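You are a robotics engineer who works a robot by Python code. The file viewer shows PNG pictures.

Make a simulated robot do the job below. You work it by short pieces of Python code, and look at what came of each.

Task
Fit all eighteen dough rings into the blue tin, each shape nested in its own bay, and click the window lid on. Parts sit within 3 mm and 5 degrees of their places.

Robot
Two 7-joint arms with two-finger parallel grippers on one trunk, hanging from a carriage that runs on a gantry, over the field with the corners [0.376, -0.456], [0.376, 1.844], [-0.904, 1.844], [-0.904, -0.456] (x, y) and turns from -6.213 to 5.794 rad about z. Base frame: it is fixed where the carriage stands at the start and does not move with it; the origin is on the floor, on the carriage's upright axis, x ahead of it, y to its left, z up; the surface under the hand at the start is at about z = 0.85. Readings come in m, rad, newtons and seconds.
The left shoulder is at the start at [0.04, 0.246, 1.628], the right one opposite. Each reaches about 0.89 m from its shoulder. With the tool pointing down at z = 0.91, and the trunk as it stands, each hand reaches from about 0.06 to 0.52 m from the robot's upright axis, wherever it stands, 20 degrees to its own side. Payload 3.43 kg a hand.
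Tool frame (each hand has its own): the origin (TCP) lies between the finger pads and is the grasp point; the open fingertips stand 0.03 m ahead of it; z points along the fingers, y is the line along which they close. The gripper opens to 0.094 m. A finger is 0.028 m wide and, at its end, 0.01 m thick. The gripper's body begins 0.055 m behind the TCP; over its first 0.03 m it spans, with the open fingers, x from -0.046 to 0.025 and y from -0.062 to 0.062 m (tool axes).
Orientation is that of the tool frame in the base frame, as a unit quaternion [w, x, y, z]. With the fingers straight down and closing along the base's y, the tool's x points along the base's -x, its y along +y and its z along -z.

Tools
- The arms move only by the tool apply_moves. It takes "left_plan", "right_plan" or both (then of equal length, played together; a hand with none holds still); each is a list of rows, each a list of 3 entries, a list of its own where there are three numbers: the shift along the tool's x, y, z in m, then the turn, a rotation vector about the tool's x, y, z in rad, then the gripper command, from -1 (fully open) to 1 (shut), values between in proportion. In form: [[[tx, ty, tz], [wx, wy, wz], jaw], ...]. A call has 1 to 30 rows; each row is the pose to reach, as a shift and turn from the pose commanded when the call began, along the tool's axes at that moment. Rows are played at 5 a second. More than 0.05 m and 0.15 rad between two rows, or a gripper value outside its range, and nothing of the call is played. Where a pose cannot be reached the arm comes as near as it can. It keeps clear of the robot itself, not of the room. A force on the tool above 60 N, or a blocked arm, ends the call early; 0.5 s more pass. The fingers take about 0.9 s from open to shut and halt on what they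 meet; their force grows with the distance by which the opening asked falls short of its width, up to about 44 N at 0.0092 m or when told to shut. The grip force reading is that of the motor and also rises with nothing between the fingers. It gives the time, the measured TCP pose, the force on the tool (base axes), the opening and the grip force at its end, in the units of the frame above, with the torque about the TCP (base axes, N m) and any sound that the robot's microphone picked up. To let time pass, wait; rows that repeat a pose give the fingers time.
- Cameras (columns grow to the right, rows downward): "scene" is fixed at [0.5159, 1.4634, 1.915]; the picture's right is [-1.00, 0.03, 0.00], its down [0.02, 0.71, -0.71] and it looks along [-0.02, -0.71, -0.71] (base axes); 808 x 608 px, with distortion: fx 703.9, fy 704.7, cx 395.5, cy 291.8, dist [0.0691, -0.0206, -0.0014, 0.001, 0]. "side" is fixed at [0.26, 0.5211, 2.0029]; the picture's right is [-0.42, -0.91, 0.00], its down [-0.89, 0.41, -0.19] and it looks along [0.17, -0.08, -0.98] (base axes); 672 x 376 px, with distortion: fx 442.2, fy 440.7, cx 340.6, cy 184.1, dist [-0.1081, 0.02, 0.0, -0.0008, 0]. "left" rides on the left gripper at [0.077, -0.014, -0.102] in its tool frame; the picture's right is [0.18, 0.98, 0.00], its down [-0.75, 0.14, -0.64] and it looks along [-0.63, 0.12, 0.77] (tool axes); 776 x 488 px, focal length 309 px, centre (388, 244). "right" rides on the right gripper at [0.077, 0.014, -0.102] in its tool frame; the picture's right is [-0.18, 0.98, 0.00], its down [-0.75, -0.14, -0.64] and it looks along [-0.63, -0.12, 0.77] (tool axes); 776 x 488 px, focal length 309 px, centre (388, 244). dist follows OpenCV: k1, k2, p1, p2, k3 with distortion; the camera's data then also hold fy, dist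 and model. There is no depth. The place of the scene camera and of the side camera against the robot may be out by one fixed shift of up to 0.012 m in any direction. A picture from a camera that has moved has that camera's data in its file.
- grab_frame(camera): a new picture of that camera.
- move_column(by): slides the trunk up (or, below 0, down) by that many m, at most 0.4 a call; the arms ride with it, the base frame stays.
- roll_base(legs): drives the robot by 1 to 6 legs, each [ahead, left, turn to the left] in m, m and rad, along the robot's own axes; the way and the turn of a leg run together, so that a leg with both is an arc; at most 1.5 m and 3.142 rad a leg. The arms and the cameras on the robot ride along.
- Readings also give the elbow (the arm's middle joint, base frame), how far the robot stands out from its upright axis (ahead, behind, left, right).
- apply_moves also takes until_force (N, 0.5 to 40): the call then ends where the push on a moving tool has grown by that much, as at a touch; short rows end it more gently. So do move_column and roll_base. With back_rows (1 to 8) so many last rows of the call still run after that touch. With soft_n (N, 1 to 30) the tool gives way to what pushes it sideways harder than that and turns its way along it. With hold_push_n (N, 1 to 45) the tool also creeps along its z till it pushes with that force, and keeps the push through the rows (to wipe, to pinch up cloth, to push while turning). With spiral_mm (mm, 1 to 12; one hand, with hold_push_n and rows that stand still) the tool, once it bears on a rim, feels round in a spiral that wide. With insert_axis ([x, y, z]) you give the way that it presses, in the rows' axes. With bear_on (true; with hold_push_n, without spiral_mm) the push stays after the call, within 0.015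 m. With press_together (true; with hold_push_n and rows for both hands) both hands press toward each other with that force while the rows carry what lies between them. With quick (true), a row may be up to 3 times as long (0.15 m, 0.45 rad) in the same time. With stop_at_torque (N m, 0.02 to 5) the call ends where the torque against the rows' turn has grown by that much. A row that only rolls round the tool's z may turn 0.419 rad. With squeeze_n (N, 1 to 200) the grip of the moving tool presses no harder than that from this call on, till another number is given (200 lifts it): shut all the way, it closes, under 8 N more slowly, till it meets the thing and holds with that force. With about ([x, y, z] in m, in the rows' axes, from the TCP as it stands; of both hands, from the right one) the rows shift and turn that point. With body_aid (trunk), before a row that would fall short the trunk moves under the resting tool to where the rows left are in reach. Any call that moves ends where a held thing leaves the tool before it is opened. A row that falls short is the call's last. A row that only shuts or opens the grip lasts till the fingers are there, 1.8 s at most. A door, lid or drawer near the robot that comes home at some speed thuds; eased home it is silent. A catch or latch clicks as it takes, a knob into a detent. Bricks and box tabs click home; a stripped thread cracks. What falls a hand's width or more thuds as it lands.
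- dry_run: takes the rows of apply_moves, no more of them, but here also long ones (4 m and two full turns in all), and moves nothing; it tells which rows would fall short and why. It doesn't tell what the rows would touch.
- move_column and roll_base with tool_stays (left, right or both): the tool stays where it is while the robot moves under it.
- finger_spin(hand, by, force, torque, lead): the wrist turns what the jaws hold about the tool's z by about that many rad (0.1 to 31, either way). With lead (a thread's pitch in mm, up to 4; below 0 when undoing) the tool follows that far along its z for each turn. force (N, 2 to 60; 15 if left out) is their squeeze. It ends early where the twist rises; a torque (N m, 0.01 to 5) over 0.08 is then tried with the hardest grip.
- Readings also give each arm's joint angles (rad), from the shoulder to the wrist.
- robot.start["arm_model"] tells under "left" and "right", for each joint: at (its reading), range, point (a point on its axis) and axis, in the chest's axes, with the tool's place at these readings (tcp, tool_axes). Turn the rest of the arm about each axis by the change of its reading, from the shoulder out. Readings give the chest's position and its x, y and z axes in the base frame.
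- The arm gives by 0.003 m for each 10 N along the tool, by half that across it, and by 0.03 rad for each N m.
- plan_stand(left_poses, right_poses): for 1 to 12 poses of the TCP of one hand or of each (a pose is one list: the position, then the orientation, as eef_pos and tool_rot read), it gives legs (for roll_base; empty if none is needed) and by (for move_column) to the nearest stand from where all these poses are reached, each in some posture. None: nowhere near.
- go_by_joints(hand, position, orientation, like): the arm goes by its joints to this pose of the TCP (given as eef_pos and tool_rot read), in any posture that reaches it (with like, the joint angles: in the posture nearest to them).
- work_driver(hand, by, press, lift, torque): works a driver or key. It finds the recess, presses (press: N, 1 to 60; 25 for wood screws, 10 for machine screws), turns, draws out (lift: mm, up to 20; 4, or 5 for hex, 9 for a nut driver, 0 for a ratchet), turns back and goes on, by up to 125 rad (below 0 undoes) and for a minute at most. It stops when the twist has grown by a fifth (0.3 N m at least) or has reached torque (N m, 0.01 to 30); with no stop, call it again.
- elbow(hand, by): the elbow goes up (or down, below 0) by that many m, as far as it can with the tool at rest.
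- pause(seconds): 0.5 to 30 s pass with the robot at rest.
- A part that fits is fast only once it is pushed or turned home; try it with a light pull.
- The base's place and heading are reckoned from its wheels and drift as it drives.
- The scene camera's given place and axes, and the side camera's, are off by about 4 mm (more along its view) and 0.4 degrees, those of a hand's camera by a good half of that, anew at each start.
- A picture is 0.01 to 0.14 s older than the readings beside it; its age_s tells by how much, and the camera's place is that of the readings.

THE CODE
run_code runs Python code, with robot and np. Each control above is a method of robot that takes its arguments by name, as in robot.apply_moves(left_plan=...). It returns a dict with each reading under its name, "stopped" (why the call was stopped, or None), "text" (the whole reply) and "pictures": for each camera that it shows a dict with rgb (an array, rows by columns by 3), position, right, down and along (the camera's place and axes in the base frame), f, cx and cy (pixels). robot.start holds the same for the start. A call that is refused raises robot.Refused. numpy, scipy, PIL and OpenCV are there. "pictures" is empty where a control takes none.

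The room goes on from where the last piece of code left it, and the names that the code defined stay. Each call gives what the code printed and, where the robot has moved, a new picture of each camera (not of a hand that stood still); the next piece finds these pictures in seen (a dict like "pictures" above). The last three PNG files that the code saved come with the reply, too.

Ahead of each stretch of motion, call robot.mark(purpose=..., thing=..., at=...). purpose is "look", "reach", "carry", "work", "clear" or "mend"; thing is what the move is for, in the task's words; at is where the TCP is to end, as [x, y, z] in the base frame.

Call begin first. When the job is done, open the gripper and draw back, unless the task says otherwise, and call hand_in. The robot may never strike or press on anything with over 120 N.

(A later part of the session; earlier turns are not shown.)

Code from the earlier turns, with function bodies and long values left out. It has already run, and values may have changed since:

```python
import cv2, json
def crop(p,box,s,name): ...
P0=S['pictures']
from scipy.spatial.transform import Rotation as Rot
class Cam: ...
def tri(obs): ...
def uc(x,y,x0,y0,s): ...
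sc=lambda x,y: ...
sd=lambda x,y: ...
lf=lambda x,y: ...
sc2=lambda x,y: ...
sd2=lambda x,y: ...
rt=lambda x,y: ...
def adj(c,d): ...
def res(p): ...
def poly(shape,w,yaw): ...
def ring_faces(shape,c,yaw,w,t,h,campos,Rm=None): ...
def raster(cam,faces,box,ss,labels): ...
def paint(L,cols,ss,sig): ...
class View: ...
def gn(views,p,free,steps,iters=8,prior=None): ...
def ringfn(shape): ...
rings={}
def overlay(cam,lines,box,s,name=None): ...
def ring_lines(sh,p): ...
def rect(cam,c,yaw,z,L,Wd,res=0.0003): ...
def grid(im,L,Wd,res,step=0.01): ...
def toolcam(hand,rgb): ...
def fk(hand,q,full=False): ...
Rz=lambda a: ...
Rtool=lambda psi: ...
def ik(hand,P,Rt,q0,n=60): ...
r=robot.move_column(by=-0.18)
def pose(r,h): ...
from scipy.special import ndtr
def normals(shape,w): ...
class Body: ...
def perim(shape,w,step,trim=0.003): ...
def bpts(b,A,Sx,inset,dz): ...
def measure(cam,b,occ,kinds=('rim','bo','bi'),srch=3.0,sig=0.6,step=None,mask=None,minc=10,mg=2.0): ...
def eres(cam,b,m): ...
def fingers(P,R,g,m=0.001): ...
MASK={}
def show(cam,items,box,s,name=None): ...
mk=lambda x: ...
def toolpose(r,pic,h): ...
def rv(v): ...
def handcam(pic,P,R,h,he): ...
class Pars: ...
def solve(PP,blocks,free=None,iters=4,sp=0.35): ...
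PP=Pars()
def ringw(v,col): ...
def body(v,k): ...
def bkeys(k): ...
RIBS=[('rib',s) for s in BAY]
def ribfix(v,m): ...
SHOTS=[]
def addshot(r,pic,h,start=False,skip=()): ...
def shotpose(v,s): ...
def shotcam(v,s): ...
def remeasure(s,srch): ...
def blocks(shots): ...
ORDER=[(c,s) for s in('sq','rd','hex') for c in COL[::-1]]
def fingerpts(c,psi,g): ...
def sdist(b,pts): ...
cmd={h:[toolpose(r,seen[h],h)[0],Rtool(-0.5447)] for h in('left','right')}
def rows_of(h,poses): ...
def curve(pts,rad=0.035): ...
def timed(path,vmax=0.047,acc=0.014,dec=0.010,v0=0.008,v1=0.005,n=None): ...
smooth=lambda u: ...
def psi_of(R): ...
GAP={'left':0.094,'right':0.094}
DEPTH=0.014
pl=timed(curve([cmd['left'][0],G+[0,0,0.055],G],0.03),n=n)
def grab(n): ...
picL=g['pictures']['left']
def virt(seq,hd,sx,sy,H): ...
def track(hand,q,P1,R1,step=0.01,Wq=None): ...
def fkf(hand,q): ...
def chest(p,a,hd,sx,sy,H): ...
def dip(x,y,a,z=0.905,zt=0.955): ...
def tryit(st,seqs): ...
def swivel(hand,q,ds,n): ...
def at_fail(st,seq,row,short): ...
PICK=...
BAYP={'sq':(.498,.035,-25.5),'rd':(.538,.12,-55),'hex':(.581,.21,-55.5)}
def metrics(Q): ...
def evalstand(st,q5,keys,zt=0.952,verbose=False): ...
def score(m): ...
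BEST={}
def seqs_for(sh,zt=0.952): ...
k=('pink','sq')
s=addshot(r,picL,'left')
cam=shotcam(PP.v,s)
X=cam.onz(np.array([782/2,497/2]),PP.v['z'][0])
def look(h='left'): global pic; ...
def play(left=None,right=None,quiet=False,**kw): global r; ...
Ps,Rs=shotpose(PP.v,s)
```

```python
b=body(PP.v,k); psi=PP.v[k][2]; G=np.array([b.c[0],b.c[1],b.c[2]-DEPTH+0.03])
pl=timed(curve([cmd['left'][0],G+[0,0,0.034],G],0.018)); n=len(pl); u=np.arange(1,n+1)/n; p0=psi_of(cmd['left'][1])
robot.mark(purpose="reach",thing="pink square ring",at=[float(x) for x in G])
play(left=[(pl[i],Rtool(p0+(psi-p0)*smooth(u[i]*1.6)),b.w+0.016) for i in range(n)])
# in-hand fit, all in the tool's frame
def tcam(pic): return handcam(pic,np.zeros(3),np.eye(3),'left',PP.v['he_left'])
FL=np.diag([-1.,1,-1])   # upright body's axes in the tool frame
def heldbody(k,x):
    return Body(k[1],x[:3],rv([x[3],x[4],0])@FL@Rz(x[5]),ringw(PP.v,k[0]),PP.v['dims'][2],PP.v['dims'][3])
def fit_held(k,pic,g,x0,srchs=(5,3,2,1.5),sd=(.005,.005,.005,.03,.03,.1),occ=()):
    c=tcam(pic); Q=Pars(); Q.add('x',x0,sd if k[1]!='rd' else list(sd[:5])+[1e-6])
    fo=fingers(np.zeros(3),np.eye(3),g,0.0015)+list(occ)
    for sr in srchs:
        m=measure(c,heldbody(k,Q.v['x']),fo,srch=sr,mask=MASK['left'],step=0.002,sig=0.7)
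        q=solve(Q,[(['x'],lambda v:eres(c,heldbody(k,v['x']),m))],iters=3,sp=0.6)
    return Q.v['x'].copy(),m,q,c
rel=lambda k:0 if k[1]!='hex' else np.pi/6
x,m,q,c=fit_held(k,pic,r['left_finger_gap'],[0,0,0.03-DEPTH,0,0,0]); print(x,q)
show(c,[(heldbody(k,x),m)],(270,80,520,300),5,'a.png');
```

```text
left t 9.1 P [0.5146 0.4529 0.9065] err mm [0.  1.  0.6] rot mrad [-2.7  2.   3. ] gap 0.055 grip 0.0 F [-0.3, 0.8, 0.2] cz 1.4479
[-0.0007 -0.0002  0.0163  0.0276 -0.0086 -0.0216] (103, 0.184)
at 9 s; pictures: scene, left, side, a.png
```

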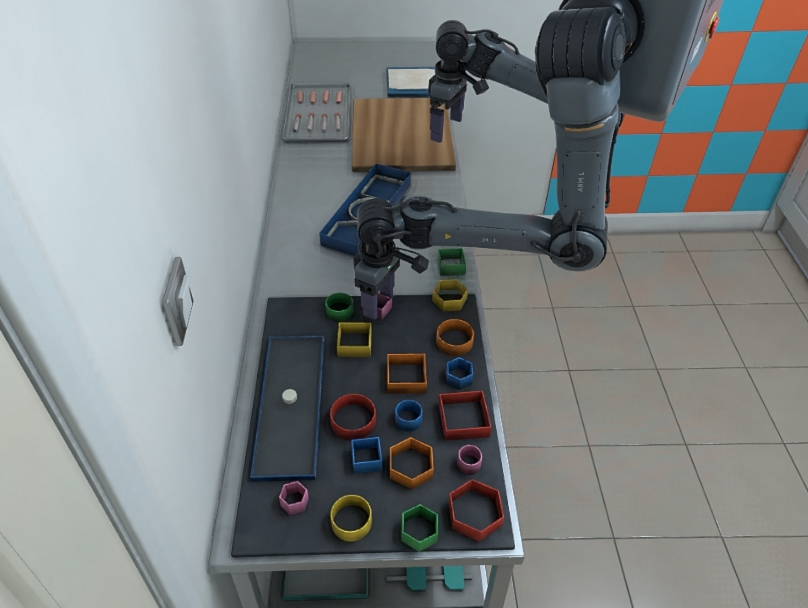

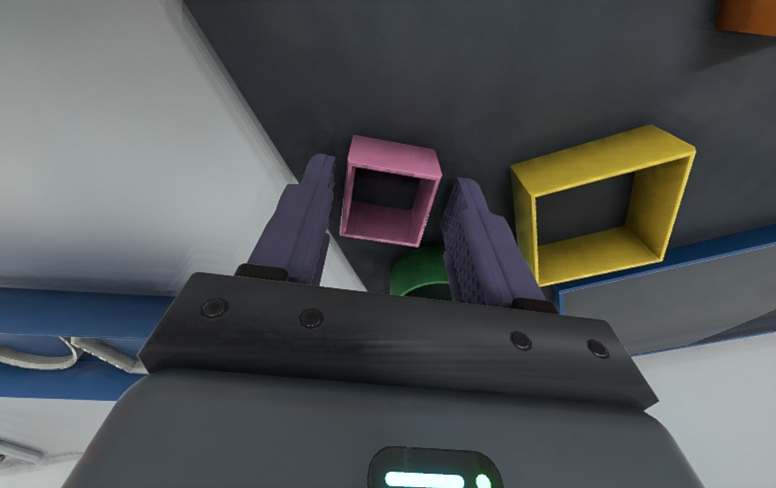

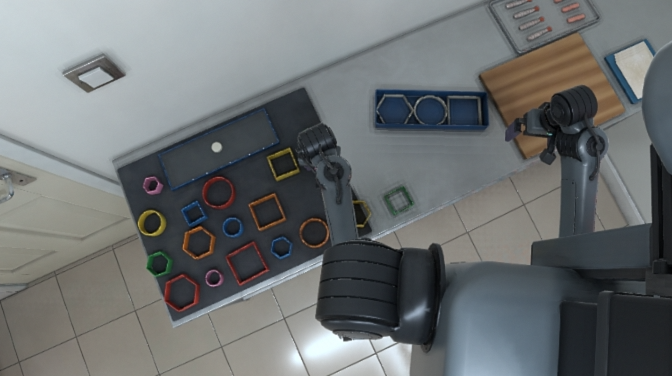

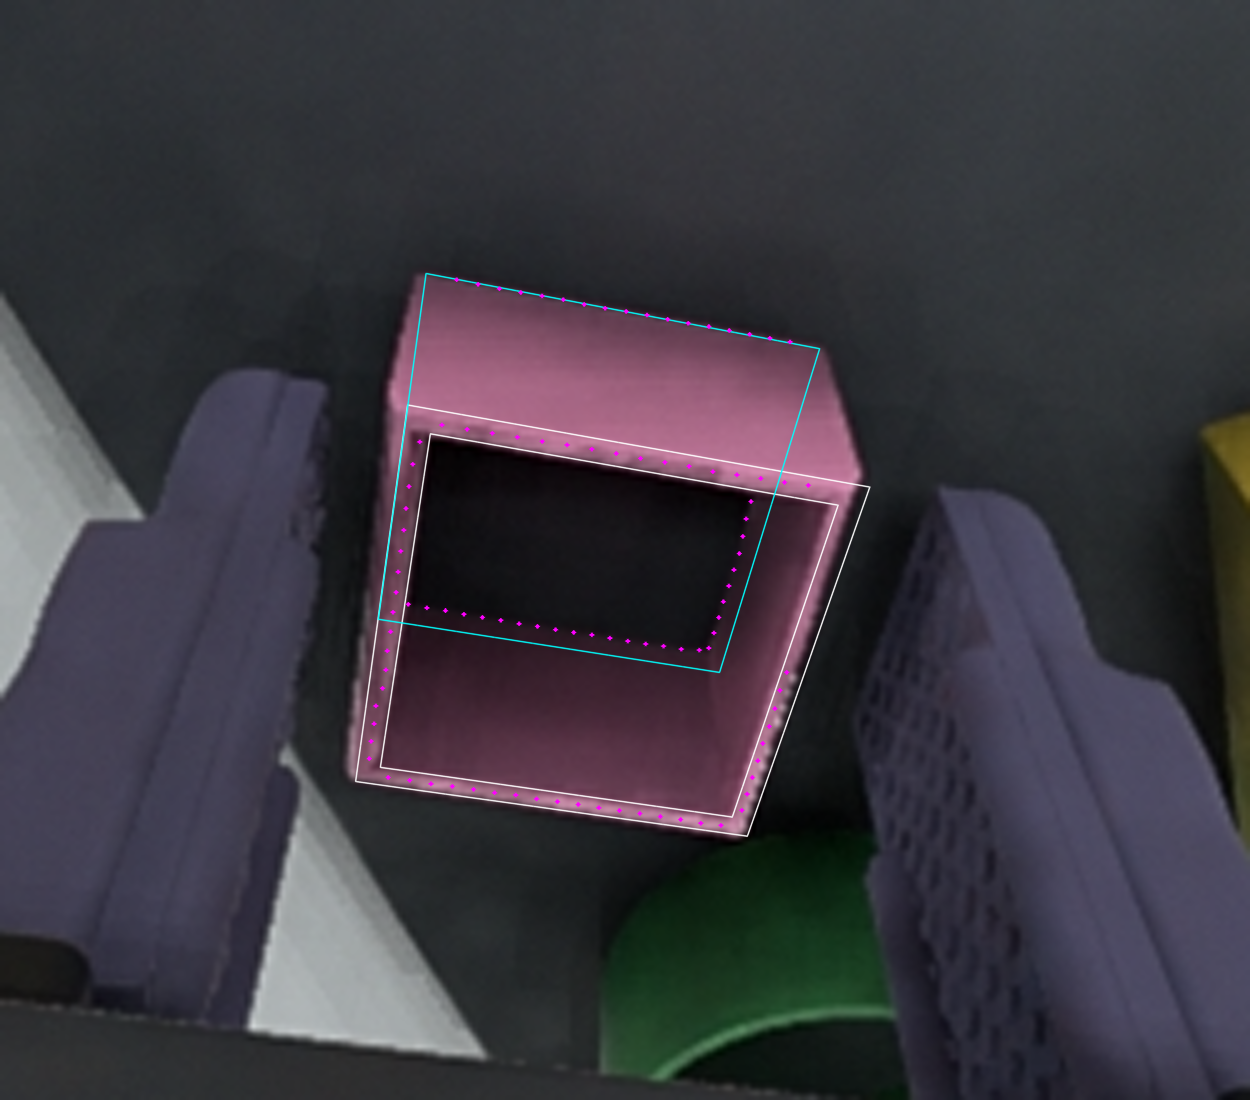

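```python
import inspect, itertools
def profiles(cam,b,occ,kinds,srch,sig,step,mask,mg=2.0):
    dist=np.linalg.norm(cam.pos-b.c); mpp=dist/cam.f
    step=step or max(0.003,2.5*mpp)
    A,Sx=perim(b.shape,b.w,step,max(0.003,2*mpp)); out=[]
    img=cam.rgb.astype(np.float32); Hh,Ww=img.shape[:2]
    nrm=np.c_[np.cos(A),np.sin(A),0*A]@b.R.T; tng=np.c_[-np.sin(A),np.cos(A),0*A]@b.R.T
    for kind in kinds:
        ins,dz={'rim':(.5,0),'bo':(0,1),'bi':(1,1),'to':(0,0),'ti':(1,0)}[kind]
        X=bpts(b,A,Sx,ins,dz); V=cam.pos-X; facing=np.sum(nrm*V,1)/np.linalg.norm(V,axis=1)
        ok=((X-cam.pos)@cam.R[2])>0.03
        if kind=='bo': ok&=facing>0.08
        if kind=='bi': ok&=facing<-0.08
        if kind=='to': ok&=facing<-0.02
        if kind=='ti': ok&=facing>0.02
        up=b.R[:,2]; Xv=X+up*0.0004+nrm*(0.0004 if kind=='bo' else -0.0004 if kind=='bi' else 0)
        ok&=~b.hit(Xv,cam.pos); e=mg*mpp
        for o in occ:
            if o is b: continue
            ok&=~o.hit(Xv,cam.pos)
            if dz==0:
                if (o.c-b.c)@up>0.004 or o.t is None:
                    ee=e+(b.t/2 if kind=='rim' else 0)
                    ok&=~o.hit(Xv+nrm*ee+up*.0002,cam.pos)&~o.hit(Xv-nrm*ee+up*.0002,cam.pos)
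            else: ok&=~o.hit(Xv+up*e*1.5,cam.pos)&~o.hit(Xv+nrm*e*(1 if kind=='bo' else -1),cam.pos)
        if kind=='bi': ok&=~b.hit(Xv-nrm*e*1.5,cam.pos)
        uv=cam.proj(X); ok&=(uv[:,0]>5)&(uv[:,0]<Ww-6)&(uv[:,1]>5)&(uv[:,1]<Hh-6)
        if mask is not None:
            ii=np.clip(np.round(np.nan_to_num(uv)),0,[Ww-1,Hh-1]).astype(int); ok&=mask[ii[:,1],ii[:,0]]
        idx=np.where(ok)[0]
        if not len(idx): continue
        uv=uv[idx]; t2=cam.proj(X[idx]+tng[idx]*.001)-uv; t2/=np.linalg.norm(t2,axis=1,keepdims=True); n2=np.c_[-t2[:,1],t2[:,0]]
        hw=np.abs(np.sum((cam.proj(X[idx]+nrm[idx]*b.t/2)-uv)*n2,1)) if kind=='rim' else np.zeros(len(idx))
        ds=0.25; ext=1.75; Wn=int((hw.max()+ext)/ds)+1; Sn=int(srch/ds); sgrid=np.arange(-Wn-Sn,Wn+Sn+1)*ds
        prof=0
        for tt in(-1.2,-.4,.4,1.2):
            Pq=(uv[:,None]+n2[:,None]*sgrid[None,:,None]+t2[:,None]*tt).astype(np.float32)
            prof=prof+cv2.remap(img,Pq[...,0],Pq[...,1],cv2.INTER_CUBIC,borderMode=cv2.BORDER_REPLICATE)/4
        x=np.arange(-Wn,Wn+1)*ds
        win=np.lib.stride_tricks.sliding_window_view(prof,2*Wn+1,axis=1)
        wt=(np.abs(x)[None]<=hw[:,None]+ext).astype(float)
        lo=ndtr((x[None]+hw[:,None])/sig); hi=ndtr((x[None]-hw[:,None])/sig)
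        B=np.stack([1-lo,lo-hi,hi],-1) if kind=='rim' else np.stack([1-lo,lo],-1)
        Bw=B*wt[...,None]; G=np.linalg.inv(np.einsum('nxa,nxb->nab',Bw,B)+1e-6*np.eye(B.shape[-1]))
        pr=np.einsum('nscx,nxa->nsca',win,Bw); co=np.einsum('nsca,nab->nscb',pr,G)
        tot=np.einsum('nscx,nx->ns',win**2,wt); nW=wt.sum(1)[:,None]
        sse=(tot-np.einsum('nsca,nsca->ns',co,pr))/nW
        var=(tot-(np.einsum('nscx,nx->nsc',win,wt)**2).sum(-1)/nW)/nW
        sc_=np.maximum(var-2.0*sse,0); pol=np.ones_like(sc_)
        if kind=='rim':
            lum=co.sum(2); ex=lum[...,1]-np.maximum(lum[...,0],lum[...,2])
            pol=np.clip((ex+30)/50,0.02,1)
        hue=getattr(b,'hue',None)
        if hue is not None:
            def match(c):
                ch=c-c.mean(-1,keepdims=True); nn=np.linalg.norm(ch,axis=-1)
                return np.clip(((ch@hue)/(nn+2)-0.6)/0.25,0,1)
            if kind=='rim': pol=pol*(0.05+0.95*match(co[...,1]))
            else:
                wall=(np.sum((cam.proj(X[idx]+up*0.001)-uv)*n2,1)>0)[:,None,None]
                cw=np.where(wall,co[...,1],co[...,0]); cb=np.where(wall,co[...,0],co[...,1])
                pol=pol*(0.05+0.95*match(cw))*np.clip(((cw-cb)@hue)/8,0.05,1)
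        out.append(dict(base=np.c_[A[idx],Sx[idx],np.full(len(idx),ins),np.full(len(idx),dz),uv,n2,np.ones(len(idx))],sc=sc_*pol,pol=pol,var=var,cost=sse/(var+4),sh=np.arange(-Sn,Sn+1)*ds,dz=dz))
    return out
def measure(cam,b,occ,kinds=('rim','bo','bi'),srch=3.0,sig=0.6,step=None,mask=None,minc=10,mg=2.0):
    out=[]
    for p in profiles(cam,b,occ,kinds,srch,sig,step,mask,mg):
        sh=p['sh'];cost=p['cost'];N=len(sh)-1
        k=(p['sc']*np.exp(-.5*(sh/srch)**2)).argmax(1); ar=np.arange(len(k))
        for _ in range(4):
            kk=np.clip(k,1,N-1); k=np.where(cost[ar,kk-1]<cost[ar,kk],kk-1,np.where(cost[ar,kk+1]<cost[ar,kk],kk+1,kk))
        good=(k>0)&(k<N); k=np.clip(k,1,N-1)
        c0,c1,c2=cost[ar,k-1],cost[ar,k],cost[ar,k+1]; dd=np.clip(.5*(c0-c2)/np.maximum(c0-2*c1+c2,1e-9),-1,1)
        off=sh[k]+dd*0.25; sd_=np.sqrt(np.maximum(p['var'][ar,k],0)); good&=(sd_>minc/2)&(c1<0.3)&(p['pol'][ar,k]>0.2)
        m=p['base'].copy(); m[:,4:6]+=m[:,6:8]*off[:,None]; m[:,8]=np.clip(sd_/20,0.3,1)*(1 if p['dz']==0 else 0.6); out.append(m[good])
    return np.concatenate(out) if out else np.zeros((0,9))
def coarse(cam,mk,x,idx,rng,occ,kinds=('rim','bo','bi'),srch=9,mask=None,n=13,extra=()):
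    """grid search of x[idx] within +-rng; mk(x) -> Body (or list of (Body,kinds))"""
    x=np.array(x,float); items=lambda x:(lambda b:b if isinstance(b,list) else [(b,kinds)])(mk(x))
    ns=np.broadcast_to(n,len(idx)); Gd=np.array(list(itertools.product(*[np.linspace(-a,a,m) for a,m in zip(rng,ns)]))); tot=np.zeros(len(Gd)); cnt=0
    for j,(b,kd) in enumerate(items(x)):
        for p in profiles(cam,b,occ,kd,srch,0.7,None,mask):
            J=[]
            for i in idx:
                y=x.copy(); y[i]+=1e-4; J.append(eres(cam,items(y)[j][0],p['base'])/1e-4)
            sft=Gd@np.array(J); sc=np.sqrt(p['sc']); sc=sc/(sc.max(1,keepdims=True)+4)*p['pol']
            ii=np.round((sft-p['sh'][0])/0.25).astype(int); okk=(ii>=0)&(ii<sc.shape[1])
            tot+=(sc[np.arange(len(sc))[None],np.clip(ii,0,sc.shape[1]-1)]*okk).sum(1); cnt+=len(sc)
    x[idx]+=Gd[tot.argmax()]; return x,tot.max()/max(cnt,1)
HUE={}
for col,uv in dict(red=(530,815),orange=(745,632),yellow=(538,487),green=(478,345),blue=(592,950),pink=(1000,955)).items():
    u,v=np.round(uc(*uv,220,230,4)).astype(int); c_=P0['scene']['rgb'][v-1:v+2,u-1:u+2].reshape(-1,3).mean(0); ch=c_-c_.mean(); HUE[col]=ch/np.linalg.norm(ch); print(col,c_,HUE[col])
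_body0=body
def body(v,k):
    b=_body0(v,k)
    if k!='tin' and k[0] in HUE: b.hue=HUE[k[0]]
    return b
def heldbody(k,x):
    b=Body(k[1],x[:3],rv([x[3],x[4],0])@FL@Rz(x[5]),ringw(PP.v,k[0]),PP.v['dims'][2],PP.v['dims'][3]); b.hue=HUE[k[0]]; return b
def fit_held(k,pic,g,x0,sd=(.005,.005,.005,.01,.03,.1),occ=(),rng=(.004,.003,.003,.06)):
    c=tcam(pic); fo=fingers(np.zeros(3),np.eye(3),g,0.001)+list(occ); rd=k[1]=='rd'
    x,sc=coarse(c,lambda x:heldbody(k,x),x0,[0,1,2] if rd else [0,1,2,5],rng[:3] if rd else rng,fo,mask=MASK['left'],n=(21,15,7) if rd else (21,15,7,7),srch=12)
    Q=Pars(); Q.add('x',x,sd if not rd else list(sd[:5])+[1e-6],mu=x0)
    for sr in(2,1.5,1.25):
        m=measure(c,heldbody(k,Q.v['x']),fo,srch=sr,mask=MASK['left'],step=0.002,sig=0.7)
        q=solve(Q,[(['x'],lambda v:eres(c,heldbody(k,v['x']),m))],iters=3,sp=0.6)
    return Q.v['x'].copy(),m,(round(sc,2),)+q,c
x,m,q,c=fit_held(k,pic,r['left_finger_gap'],[0,0,0.03-DEPTH,0,0,0]); print(x,q)
show(c,[(heldbody(k,x),m)],(270,80,520,300),5,'a.png');
```

```text
red [65.     22.4444 21.6667] [ 0.8164 -0.3971 -0.4193]
orange [72.5556 41.     15.4444] [ 0.7305 -0.0494 -0.6811]
yellow [103.1111  90.3333  31.    ] [ 0.52    0.2852 -0.8052]
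green [25.4444 62.1111 31.6667] [-0.5152  0.8062 -0.291 ]
blue [18.8889 50.4444 80.1111] [-0.7143  0.0145  0.6997]
pink [83.2222 50.6667 65.8889] [ 0.7219 -0.6913 -0.0305]
[-0.0004 -0.0011  0.016   0.0005 -0.0092 -0.0015] (np.float64(0.6), 95, 0.111)
at 9 s; pictures: a.png
```

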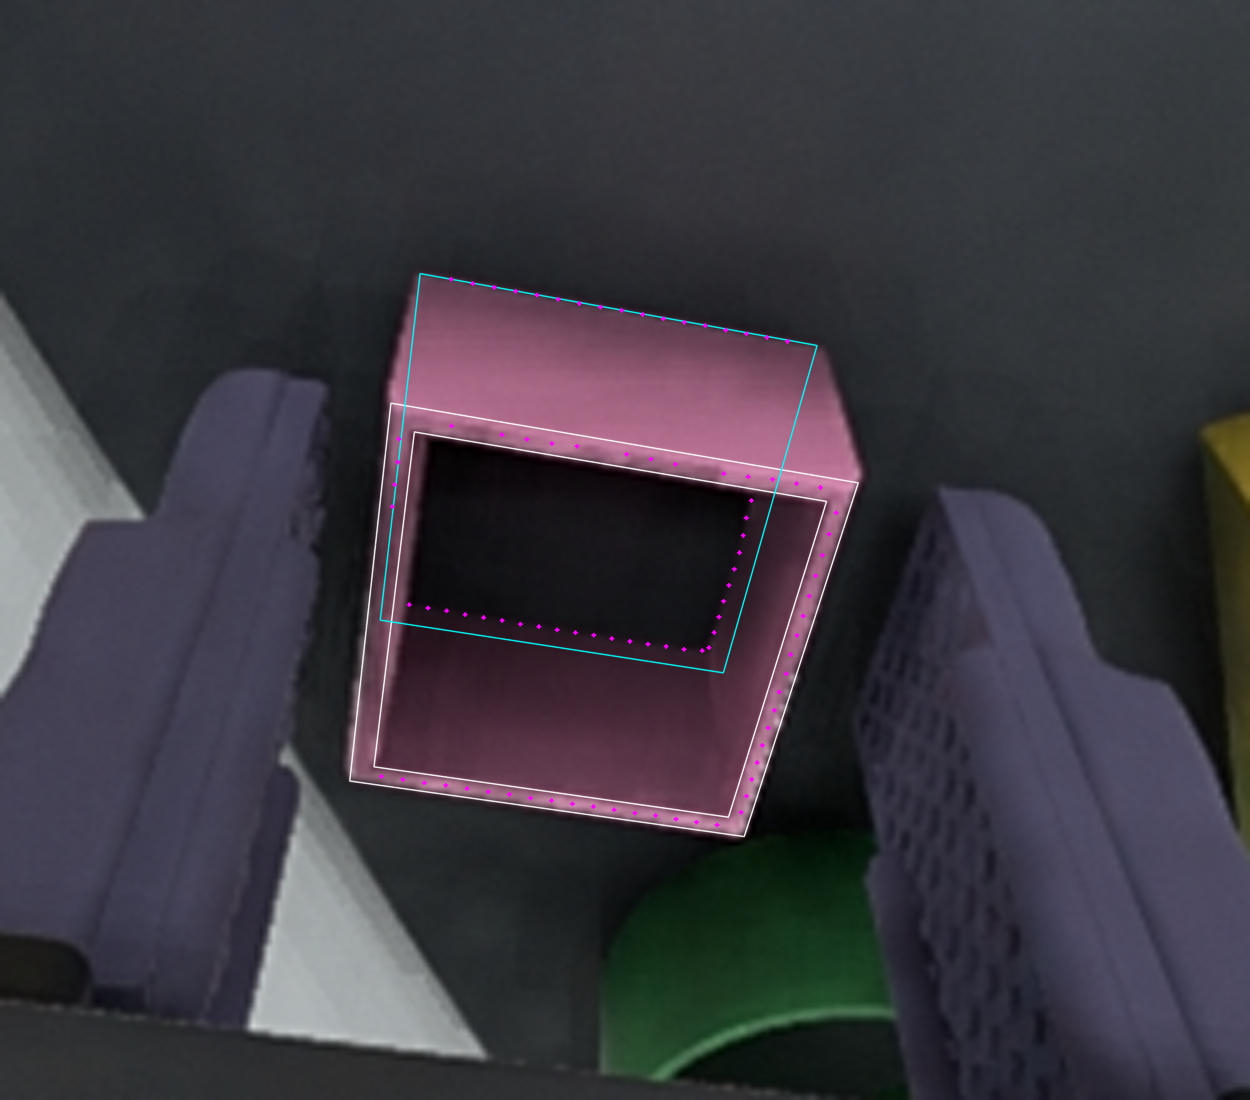

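```python
src_patch=None
_profiles_old=profiles
def profiles(cam,b,occ,kinds,srch,sig,step,mask,mg=2.0):
    dist=np.linalg.norm(cam.pos-b.c); mpp=dist/cam.f
    step=step or max(0.003,2.5*mpp)
    A,Sx=perim(b.shape,b.w,step,max(0.003,2*mpp)); out=[]
    img=cam.rgb.astype(np.float32); Hh,Ww=img.shape[:2]
    nrm=np.c_[np.cos(A),np.sin(A),0*A]@b.R.T; tng=np.c_[-np.sin(A),np.cos(A),0*A]@b.R.T
    for kind in kinds:
        ins,dz={'rim':(.5,0),'bo':(0,1),'bi':(1,1),'to':(0,0),'ti':(1,0)}[kind]
        X=bpts(b,A,Sx,ins,dz); V=cam.pos-X; facing=np.sum(nrm*V,1)/np.linalg.norm(V,axis=1)
        ok=((X-cam.pos)@cam.R[2])>0.03
        if kind=='bo': ok&=facing>0.08
        if kind=='bi': ok&=facing<-0.08
        if kind=='to': ok&=facing<-0.02
        if kind=='ti': ok&=facing>0.02
        up=b.R[:,2]; Xv=X+up*0.0004+nrm*(0.0004 if kind=='bo' else -0.0004 if kind=='bi' else 0)
        ok&=~b.hit(Xv,cam.pos); e=mg*mpp
        for o in occ:
            if o is b: continue
            ok&=~o.hit(Xv,cam.pos)
            if dz==0:
                if (o.c-b.c)@up>0.004 or o.t is None:
                    ee=e+(b.t/2 if kind=='rim' else 0)
                    ok&=~o.hit(Xv+nrm*ee+up*.0002,cam.pos)&~o.hit(Xv-nrm*ee+up*.0002,cam.pos)
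            else: ok&=~o.hit(Xv+up*e*1.5,cam.pos)&~o.hit(Xv+nrm*e*(1 if kind=='bo' else -1),cam.pos)
        if kind=='bi': ok&=~b.hit(Xv-nrm*e*1.5,cam.pos)
        uv=cam.proj(X); ok&=(uv[:,0]>5)&(uv[:,0]<Ww-6)&(uv[:,1]>5)&(uv[:,1]<Hh-6)
        if mask is not None:
            ii=np.clip(np.round(np.nan_to_num(uv)),0,[Ww-1,Hh-1]).astype(int); ok&=mask[ii[:,1],ii[:,0]]
        idx=np.where(ok)[0]
        if not len(idx): continue
        uv=uv[idx]; t2=cam.proj(X[idx]+tng[idx]*.001)-uv; t2/=np.linalg.norm(t2,axis=1,keepdims=True); n2=np.c_[-t2[:,1],t2[:,0]]
        hw=np.abs(np.sum((cam.proj(X[idx]+nrm[idx]*b.t/2)-uv)*n2,1)) if kind=='rim' else np.zeros(len(idx))
        ds=0.25; ext=1.75; Wn=int((hw.max()+ext)/ds)+1; Sn=int(srch/ds); sgrid=np.arange(-Wn-Sn,Wn+Sn+1)*ds
        prof=0
        for tt in(-1.2,-.4,.4,1.2):
            Pq=(uv[:,None]+n2[:,None]*sgrid[None,:,None]+t2[:,None]*tt).astype(np.float32)
            prof=prof+cv2.remap(img,Pq[...,0],Pq[...,1],cv2.INTER_CUBIC,borderMode=cv2.BORDER_REPLICATE)/4
        x=np.arange(-Wn,Wn+1)*ds
        win=np.lib.stride_tricks.sliding_window_view(prof,2*Wn+1,axis=1)
        wt=(np.abs(x)[None]<=hw[:,None]+ext).astype(float)
        lo=ndtr((x[None]+hw[:,None])/sig); hi=ndtr((x[None]-hw[:,None])/sig)
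        B=np.stack([1-lo,lo-hi,hi],-1) if kind=='rim' else np.stack([1-lo,lo],-1)
        Bw=B*wt[...,None]; G=np.linalg.inv(np.einsum('nxa,nxb->nab',Bw,B)+1e-6*np.eye(B.shape[-1]))
        pr=np.einsum('nscx,nxa->nsca',win,Bw); co=np.einsum('nsca,nab->nscb',pr,G)
        tot=np.einsum('nscx,nx->ns',win**2,wt); nW=wt.sum(1)[:,None]
        sse=(tot-np.einsum('nsca,nsca->ns',co,pr))/nW
        var=(tot-(np.einsum('nscx,nx->nsc',win,wt)**2).sum(-1)/nW)/nW
        sc_=np.maximum(var-2.0*sse,0); pol=np.ones_like(sc_)
        hue=getattr(b,'hue',None)
        def match(c):
            ch=c-c.mean(-1,keepdims=True); nn=np.linalg.norm(ch,axis=-1)
            return np.clip(((ch@hue)/(nn+2)-0.6)/0.25,0,1)
        if kind=='rim':
            lum=co.sum(2); ex=lum[...,1]-np.maximum(lum[...,0],lum[...,2]); pol=np.clip((ex+30)/50,0.02,1)
            if hue is not None: pol=pol*(0.05+0.95*match(co[...,1]))
        else:
            dirn=up if dz==1 else (-nrm[idx] if kind=='to' else nrm[idx])
            wall=(np.sum((cam.proj(X[idx]+dirn*0.001)-uv)*n2,1)>0)[:,None,None]
            cw=np.where(wall,co[...,1],co[...,0]); cb=np.where(wall,co[...,0],co[...,1])
            if hue is not None:
                pol=(0.05+0.95*match(cw))*np.clip(((cw-cb)@hue)/8,0.05,1)
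            elif getattr(b,'light',False): pol=np.clip((cw[...,0]-cb[...,0])/15,0.02,1)
        out.append(dict(base=np.c_[A[idx],Sx[idx],np.full(len(idx),ins),np.full(len(idx),dz),uv,n2,np.ones(len(idx))],sc=sc_*pol,pol=pol,var=var,cost=sse/(var+4),sh=np.arange(-Sn,Sn+1)*ds,dz=dz))
    return out
def body(v,k):
    b=_body0(v,k)
    if k!='tin' and k[0] in HUE: b.hue=HUE[k[0]]
    if k[0]=='rib': b.light=True
    return b
ALLK=('rim','to','ti','bo','bi')
def fit_held(k,pic,g,x0,sd=(.005,.005,.005,.01,.03,.1),occ=(),rng=(.004,.003,.003,.06)):
    c=tcam(pic); fo=fingers(np.zeros(3),np.eye(3),g,0.001)+list(occ); rd=k[1]=='rd'
    x,sc=coarse(c,lambda x:heldbody(k,x),x0,[0,1,2] if rd else [0,1,2,5],rng[:3] if rd else rng,fo,kinds=ALLK,mask=MASK['left'],n=(21,15,7) if rd else (21,15,7,7),srch=12)
    Q=Pars(); Q.add('x',x,sd if not rd else list(sd[:5])+[1e-6],mu=x0)
    for sr in(2,1.5,1.25):
        m=measure(c,heldbody(k,Q.v['x']),fo,ALLK,srch=sr,mask=MASK['left'],step=0.002,sig=0.7)
        q=solve(Q,[(['x'],lambda v:eres(c,heldbody(k,v['x']),m))],iters=3,sp=0.6)
    return Q.v['x'].copy(),m,(round(float(sc),2),)+q,c
x,m,q,c=fit_held(k,pic,r['left_finger_gap'],[0,0,0.03-DEPTH,0,0,0]); print(x,q)
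SQZ=0.004
G,Rg=cmd['left']
robot.mark(purpose="reach",thing="pink square ring",at=[float(v) for v in G])
play(left=[(G,Rg,b.w-SQZ)])
x,m,q,c=fit_held(k,pic,r['left_finger_gap'],[0,0,0.03-DEPTH,0,0,0]); print(x,q)
if r['left_grip_force']>5 and r['left_finger_gap']>b.w-0.004:
    robot.mark(purpose="carry",thing="pink square ring",at=[0.498,0.035,0.95])
    play(left=[(p,Rg,b.w-SQZ) for p in timed(curve([G,G+[0,0,0.025]]),v1=.012)])
    x,m,q,c=fit_held(k,pic,r['left_finger_gap'],[0,0,0.03-DEPTH,0,0,0]); print(x,q)
show(c,[(heldbody(k,x),m)],(270,80,520,300),5,'a.png');
```

```text
[-0.0004 -0.0012  0.0159 -0.0016 -0.0068 -0.003 ] (0.68, 165, 0.223)
left t 9.8 P [0.5146 0.453  0.9065] err mm [-0.   1.2  0.6] rot mrad [-2.7  2.   3. ] gap 0.0391 grip 18.4 F [0.3, 1.0, -0.2] cz 1.4479
[-0.0006  0.0012  0.0161 -0.0016 -0.0069  0.0048] (0.71, 103, 0.12)
left t 10.7 P [0.5152 0.4519 0.9308] err mm [ 0.6  0.1 -0.1] rot mrad [-2.1  2.7  2.7] gap 0.0391 grip 18.1 F [0.2, -0.4, 0.3] cz 1.4479
[-0.0005  0.0011  0.016  -0.0002 -0.0087  0.0043] (0.69, 102, 0.136)
at 11 s; pictures: scene, left, side, a.png
```

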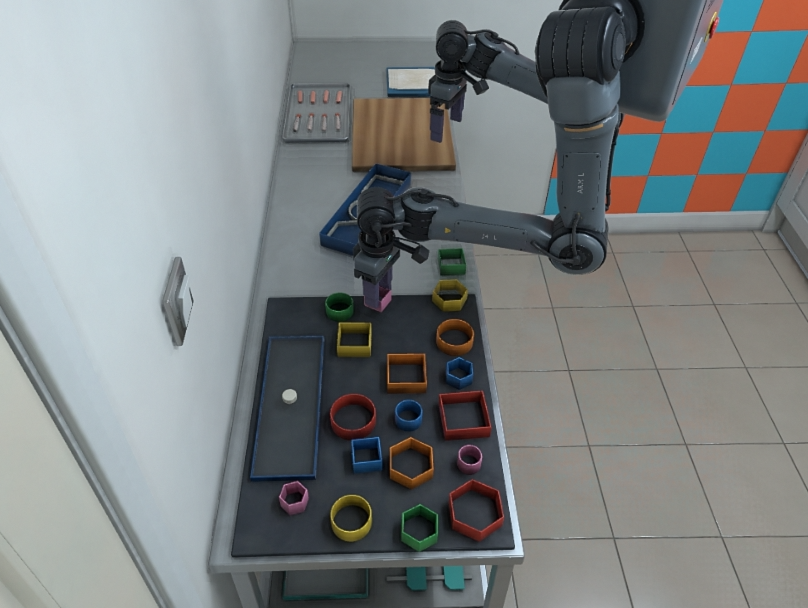

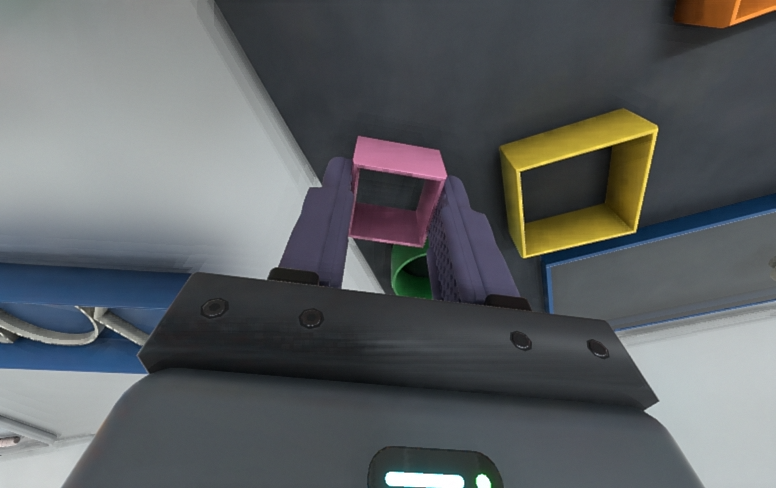

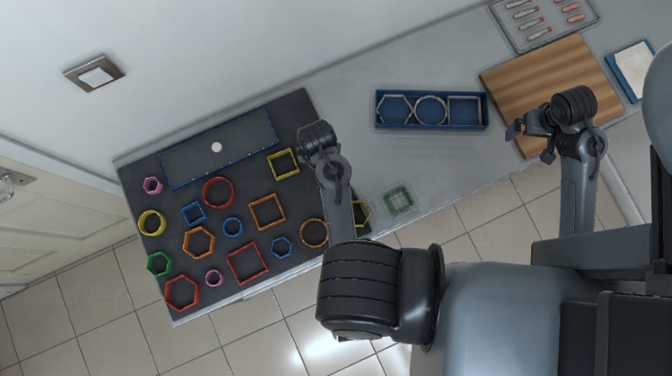

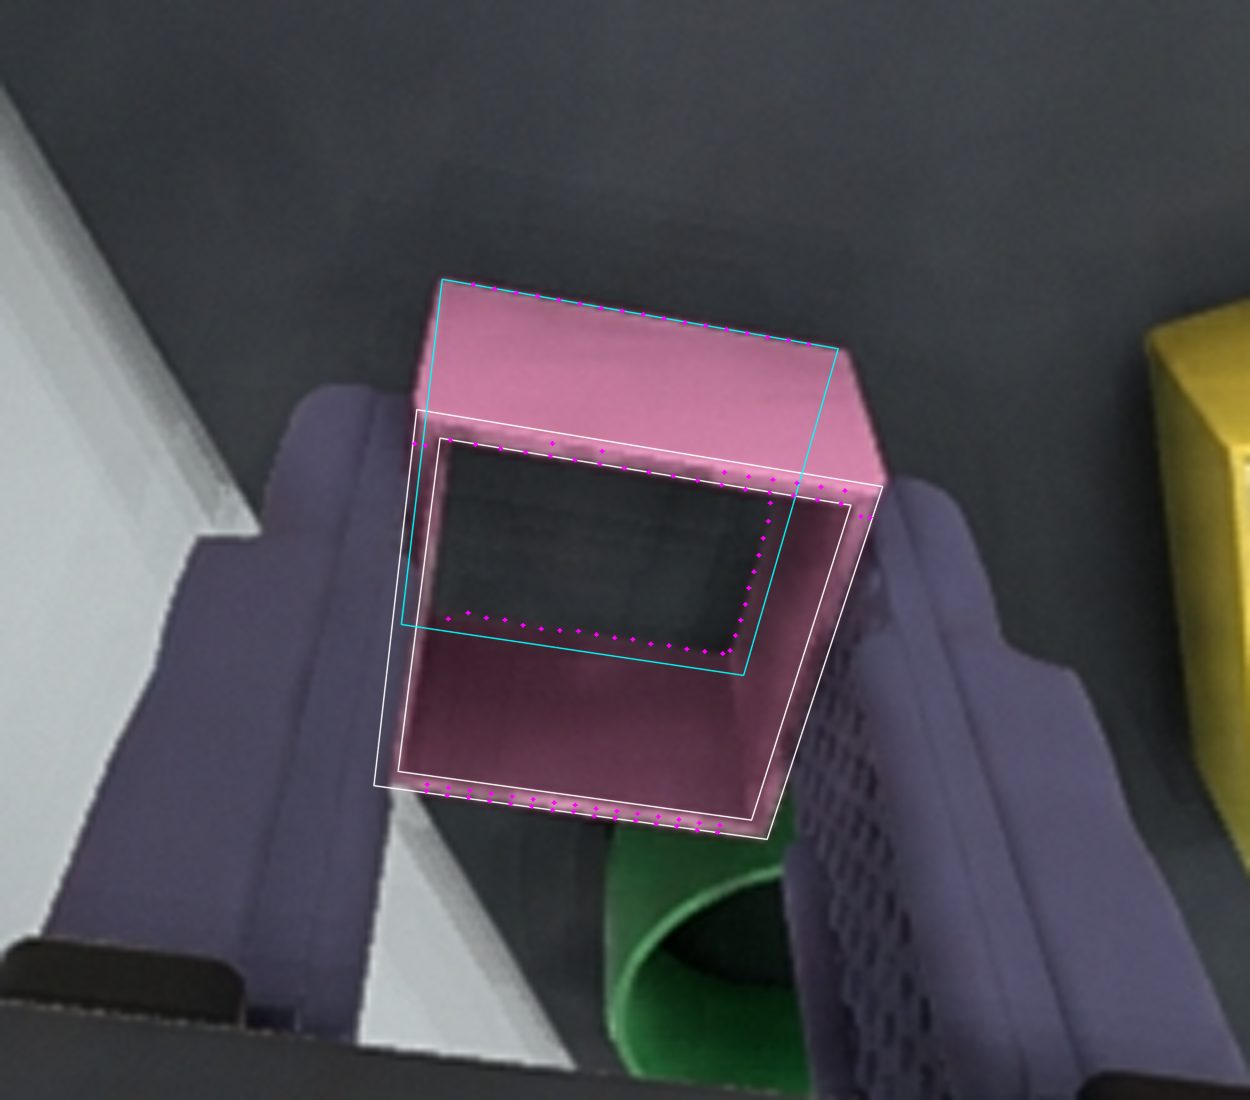

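```python
# the held ring fixes the hand camera's sideways offset and yaw
PP.add('held0',[x[0],0,x[2],0,x[4],0],[.005,.0001,.005,.002,.02,.002])
_c0=Cam(pic); _m0=m.copy(); _k0=k
EXTRA=[(['held0','he_left','dims'],lambda v:0.6*eres(handcam(_c0,np.zeros(3),np.eye(3),'left',v['he_left']),heldbody(_k0,v['held0']),_m0))]
print(solve(PP,blocks(SHOTS)+EXTRA,iters=3))
for kk in('he_left','z','dims','tin','held0'): print(kk,PP.v[kk],PP.post[kk])
def heading(r): a=np.array(r['chest axes']); return np.arctan2(a[0,1],a[0,0])
FR=None
def toworld(v,fr,P,R):
    if fr is None: return P,R
    d=v[fr]; D=Rz(d[2]); c0=np.array([0.5,0.3,0]); return D@(P-c0)+c0+[d[0],d[1],0],D@R
def shotpose(v,s):
    d=v[s['key']]; P=s['P']+d[:3]; R=rv(d[3:])@s['R']
    if s['start']: D=Rz(v['drift'][2]); P=D@P+[*v['drift'][:2],0]; R=D@R
    return toworld(v,s.get('fr'),P,R)
def step_to(hd,sx,sy,**kw):
    global r,FR
    b=np.array([sx,sy])-(Rz(hd)@np.array([0.04,0.246,0]))[:2]; h0=heading(r); th=hd-h0
    D=(Rz(-h0)@np.r_[b-np.array(r['chest position'][:2]),0])[:2]
    V=np.array([[np.sin(th)/th,-(1-np.cos(th))/th],[(1-np.cos(th))/th,np.sin(th)/th]]) if abs(th)>1e-4 else np.eye(2)
    a,l=np.linalg.solve(V,D)
    r=robot.roll_base(legs=[[float(a),float(l),float(th)]],**kw)
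    old=PP.v[FR].copy() if FR else np.zeros(3); FR='fr%d'%len(PP.v); PP.add(FR,old,[.003,.003,.005])
    for h in cmd:
        P,R=toworld(PP.v,FR,*toolpose(r,look(h),h))
        cmd[h]=[P,cmd[h][1] if h in kw.get('tool_stays','') else Rz(heading(r)-h0)@cmd[h][1]]
        print(h,P,psi_of(R),psi_of(cmd[h][1]))
    print(r['stopped'],r['chest position'],heading(r),r['left_finger_gap'],r['left_joint angles'],r['text'].count('\n'))
robot.mark(purpose="carry",thing="pink square ring",at=[0.498,0.035,0.95])
r=robot.move_column(by=0.03)
step_to(-0.68,0.14,0.43)
```

```text
(5646, 0.122)
he_left [-0.0018 -0.0019  0.0003 -0.0007  0.002   0.0033] [0.0012 0.0002 0.0012 0.0007 0.0008 0.0018]
z [0.8899 0.8799] [0.0013 0.0013]
dims [0.0393 0.008  0.0021 0.0293] [0.0001 0.     0.0001 0.0001]
tin [0.5373 0.1191 0.8906 1.1252] [0.0012 0.001  0.0013 0.0019]
held0 [-0.0005  0.      0.0159  0.0001 -0.0087  0.0007] [0.0012 0.0001 0.0012 0.0019 0.0036 0.0018]
left [0.4229 0.3371 0.9603] -0.6781163265636465 -0.6808832117062319
right [ 0.1911 -0.1082  1.0541] -0.6790028806402053 -0.678547500212472
None [-0.0465, 0.263, 1.4784] -0.6783486104700516 0.0391 [-0.272, -0.037, 0.25, 1.948, 0.316, -1.682, -0.564] 21
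at 13 s; pictures: scene, right, left, side
```

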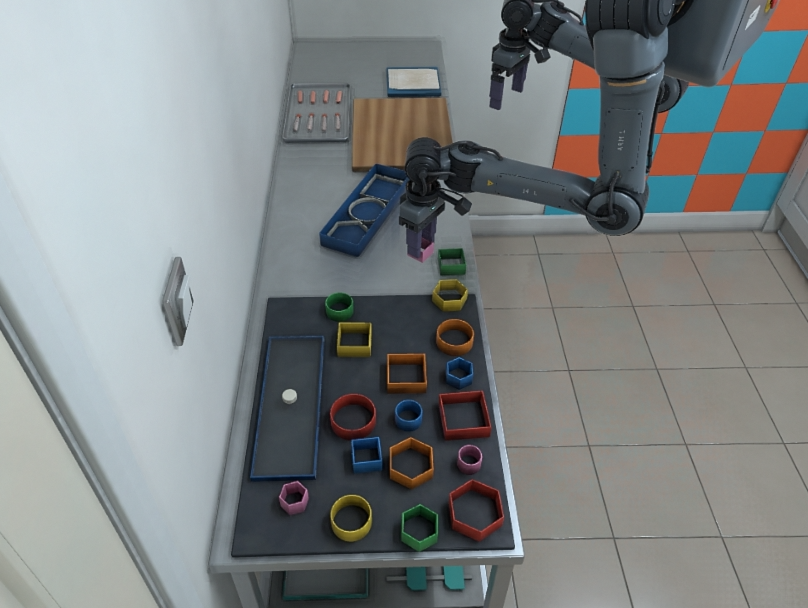

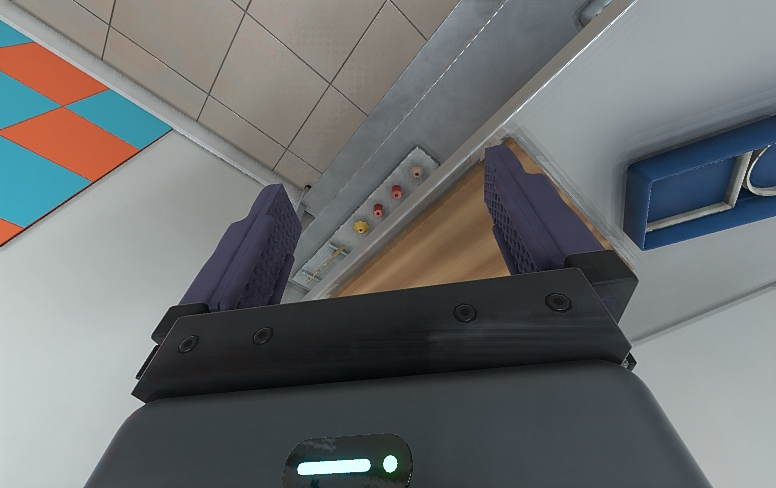

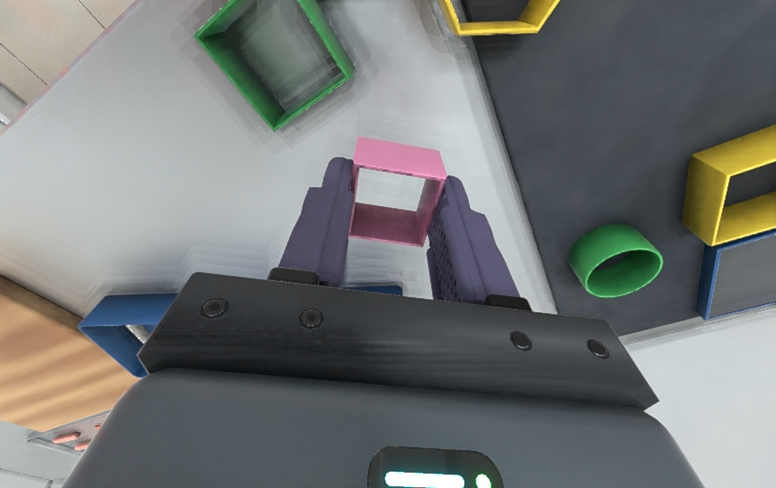

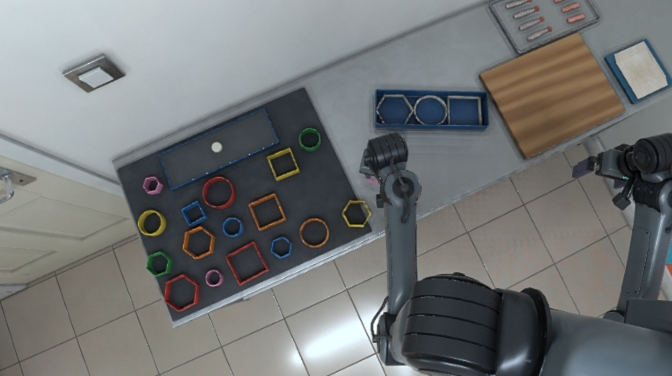

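```python
PP.add('zin',[0.886],0.003)
_body1=_body0
def body(v,k):
    if k!='tin' and len(k)==3:
        p=v[k]; b=Body(k[1],[p[0],p[1],v['zin'][0]+p[3]],Rz(p[2]),ringw(v,k[0]),v['dims'][2],v['dims'][3])
    else: b=_body1(v,k)
    if k!='tin' and k[0] in HUE: b.hue=HUE[k[0]]
    if k[0]=='rib': b.light=True
    return b
def bkeys(k): return ['tin','tind'] if k=='tin' else ['tin','bays','rib'] if k[0]=='rib' else [k,'zin','dims'] if len(k)==3 else [k,'z','dims']
LIVE=[kk for kk in rings if kk!=('pink','sq')]+['tin']+RIBS
def kinds_of(k): return ('to','ti','bi') if k[0]=='rib' else ('rim','bo') if k=='tin' else ('rim','bo','bi')
def heldworld(s,v=None):
    P,R=shotpose(v or PP.v,s); hb=heldbody(*s['held']); b=Body(hb.shape,P+R@hb.c,R@hb.R,hb.w,hb.t,hb.h); b.hue=hb.hue; return b
def visible(s,maxd=0.45):
    cam=shotcam(PP.v,s); out={}
    for k in s['live']:
        b=body(PP.v,k); uv=cam.proj(b.c)
        if (b.c-cam.pos)@cam.R[2]>0.03 and -150<uv[0]<930 and -150<uv[1]<600 and np.linalg.norm(b.c-cam.pos)<maxd: out[k]=b
    return cam,out
def occluders(s):
    return fingers(*shotpose(PP.v,s),s['g'],0.0015)+([heldworld(s)] if s.get('held') else [])+s.get('occ',[])
def remeasure(s,srch):
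    cam,B=visible(s); fo=occluders(s); s['m']={}
    for k,b in B.items():
        near=[o for kk,o in B.items() if kk!=k and np.linalg.norm(o.c-b.c)<(0.13 if 'tin' not in(k,kk) else 0.2)]
        m=measure(cam,b,near+fo,kinds_of(k),srch=srch,mask=MASK[s['h']],sig=0.65)
        if len(m)>5: s['m'][k]=m
def newshot(held=None,h='left',new=(),rng=0.004,verbose=True):
    s=addshot(r,look(h),h); s['fr']=FR; s['keys']+=[FR] if FR else []; s['live']=list(LIVE); s['held']=held
    cam,B=visible(s,0.35); fo=occluders(s)
    B={k:b for k,b in B.items() if k!='tin' and k not in new}
    if B:
        def mk(x):
            o=[]
            for k,b in B.items():
                bb=Body(b.shape,b.c-x,b.R,b.w,b.t,b.h); bb.__dict__.update({a:getattr(b,a) for a in('hue','light') if hasattr(b,a)})
                o.append((bb,('to','ti','bi') if k[0]=='rib' else ('rim','to','ti')))
            return o
        d,sc=coarse(cam,mk,np.zeros(3),[0,1,2],[rng,rng,.002],fo+([body(PP.v,'tin')]),srch=9,mask=MASK[h],n=(17,17,5))
        PP.v[s['key']][:3]+=d
    else: d,sc=0,0
    for sr in(2.5,1.5):
        remeasure(s,sr); q=solve(PP,blocks([s]),[s['key']]+list(new)+([FR] if FR and not any(t.get('fr')==FR for t in SHOTS[:-1]) else []),iters=3)
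    if verbose: print(s['key'],'coarse',np.round(d,4),round(sc,2),q,'d',PP.v[s['key']],{(k if k=='tin' else k[0][:3]+k[1]):len(m) for k,m in s['m'].items()})
    return s
def view(s,box=(0,0,776,400),z=2,name='a.png',extra=()):
    show(shotcam(PP.v,s),[(body(PP.v,k),m) for k,m in s['m'].items()]+list(extra),box,z,name)
_tp=toolpose
def play(left=None,right=None,**kw):
    global r
    a={}
    if left is not None: a['left_plan']=rows_of('left',left)
    if right is not None: a['right_plan']=rows_of('right',right)
    r=robot.apply_moves(**a,**kw); short='out of reach' in r['text']; r['short']=short
    for h,pl in(('left',left),('right',right)):
        if pl is None: continue
        P,R=toworld(PP.v,FR,*toolpose(r,look(h),h)); cmd[h]=[np.array(pl[-1][0],float),pl[-1][1]]; GAP[h]=pl[-1][2]
        e=P-cmd[h][0]; er=Rot.from_matrix(R@cmd[h][1].T).as_rotvec()
        if r['stopped'] or short:
            cmd[h][0]=P
            if np.linalg.norm(er)>0.012: cmd[h][1]=Rtool(psi_of(R))
        print(h,len(pl),'rows t',r['time'],'P',P,'err mm',(e*1000).round(1),'mrad',(er*1000).round(1),'gap',r[h+'_finger_gap'],'grip',r[h+'_grip_force'],'F',r[h+'_wrist_force'],'q',r[h+'_joint angles'])
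    if r['stopped']: print('STOPPED',r['stopped'])
    ex=[l for l in r['text'].split('\n') if not any(l.startswith(x) for x in('time','left_','right_','trunk travel','robot x','stands out','chest ','left joints allow','right joints allow'))]
    if ex: print('  text:',ex)
    return r
def sweep(pts,psi1,g0,g1=None,rad=0.035,turn=(0.1,0.85),jaw=(0.2,0.6),**kw):
    """flowing path from the commanded pose; turning and jaw change are spread over the level part of the way"""
    path=curve([cmd['left'][0]]+list(pts),rad); p0=psi_of(cmd['left'][1]); dp=(psi1-p0+np.pi)%(2*np.pi)-np.pi; n=None
    g1=g0 if g1 is None else g1
    while True:
        pl=timed(path,n=n,**kw); hs=np.cumsum(np.linalg.norm(np.diff(np.vstack([path[0],pl])[:,:2],axis=0),axis=1))
        u=hs/hs[-1] if hs[-1]>0.02 else np.arange(1,len(pl)+1)/len(pl)
        ps=p0+dp*smooth((u-turn[0])/(turn[1]-turn[0]))
        if np.abs(np.diff(np.r_[p0,ps])).max()<0.14: break
        n=len(pl)+1
    gs=g0+(g1-g0)*np.clip((u-jaw[0])/(jaw[1]-jaw[0]),0,1)
    return [(pl[i],Rtool(ps[i]),gs[i]) for i in range(len(pl))]
def dry(pl):
    t=robot.dry_run(left_plan=rows_of('left',pl))['text']
    if 'fall short' in t: raise RuntimeError(t)
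def bay(sh):
    b=body(PP.v,('rib',sh)); return b.c[:2].copy(),PP.v['tin'][3]-np.pi/2
HX,_,_,_=fit_held(k,look(),r['left_finger_gap'],[0,0,0.016,0,0,0]); print(HX)
s=newshot(held=(k,HX)); print(PP.v[FR])
P,R=shotpose(PP.v,s); cmd['left']=[P,Rtool(psi_of(cmd['left'][1])+PP.v[FR][2])]
ZHOV=0.9435
c_,psi=bay('sq'); H_=np.r_[c_,ZHOV]
pl=sweep([H_+[0,0,0.017],H_],psi,GAP['left'],rad=0.04); dry(pl)
robot.mark(purpose="carry",thing="pink square ring",at=[float(v) for v in H_])
play(left=pl)
HX,hm,q,c=fit_held(k,pic,r['left_finger_gap'],HX); print(HX,q)
s=newshot(held=(k,HX)); view(s,(130,40,776,340),2.4,extra=[(heldworld(s),hm)])
```

```text
[-0.0009  0.0002  0.0166 -0.0053 -0.0113  0.0067]
shot9 coarse [-0.0005  0.0005 -0.001 ] 0.73 (252, 0.091) d [-0.      0.     -0.0003 -0.0013  0.0009 -0.    ] {'yelsq': 81, 'gresq': 55, 'grerd': 93, 'yelhex': 23}
[-0.0005  0.0005 -0.0003]
left 10 rows t 16.3 P [0.4997 0.0356 0.9439] err mm [2.8 1.2 0.4] mrad [ 0.3  4.  -1.4] gap 0.0391 grip 17.8 F [0.4, 0.3, -0.8] q [0.466, -0.112, -0.15, 1.023, 0.4, -1.497, 0.019]
[-0.0009  0.0001  0.0168 -0.0041 -0.011   0.0027] (0.54, 72, 0.19)
shot10 coarse [ 0.001  -0.0015 -0.002 ] 0.55 (503, 0.215) d [ 0.0012 -0.0017 -0.0022  0.0026  0.0046  0.0005] {'tin': 199, 'ribsq': 114, 'ribrd': 92, 'ribhex': 98}
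at 16 s; pictures: scene, left, side, a.png
```

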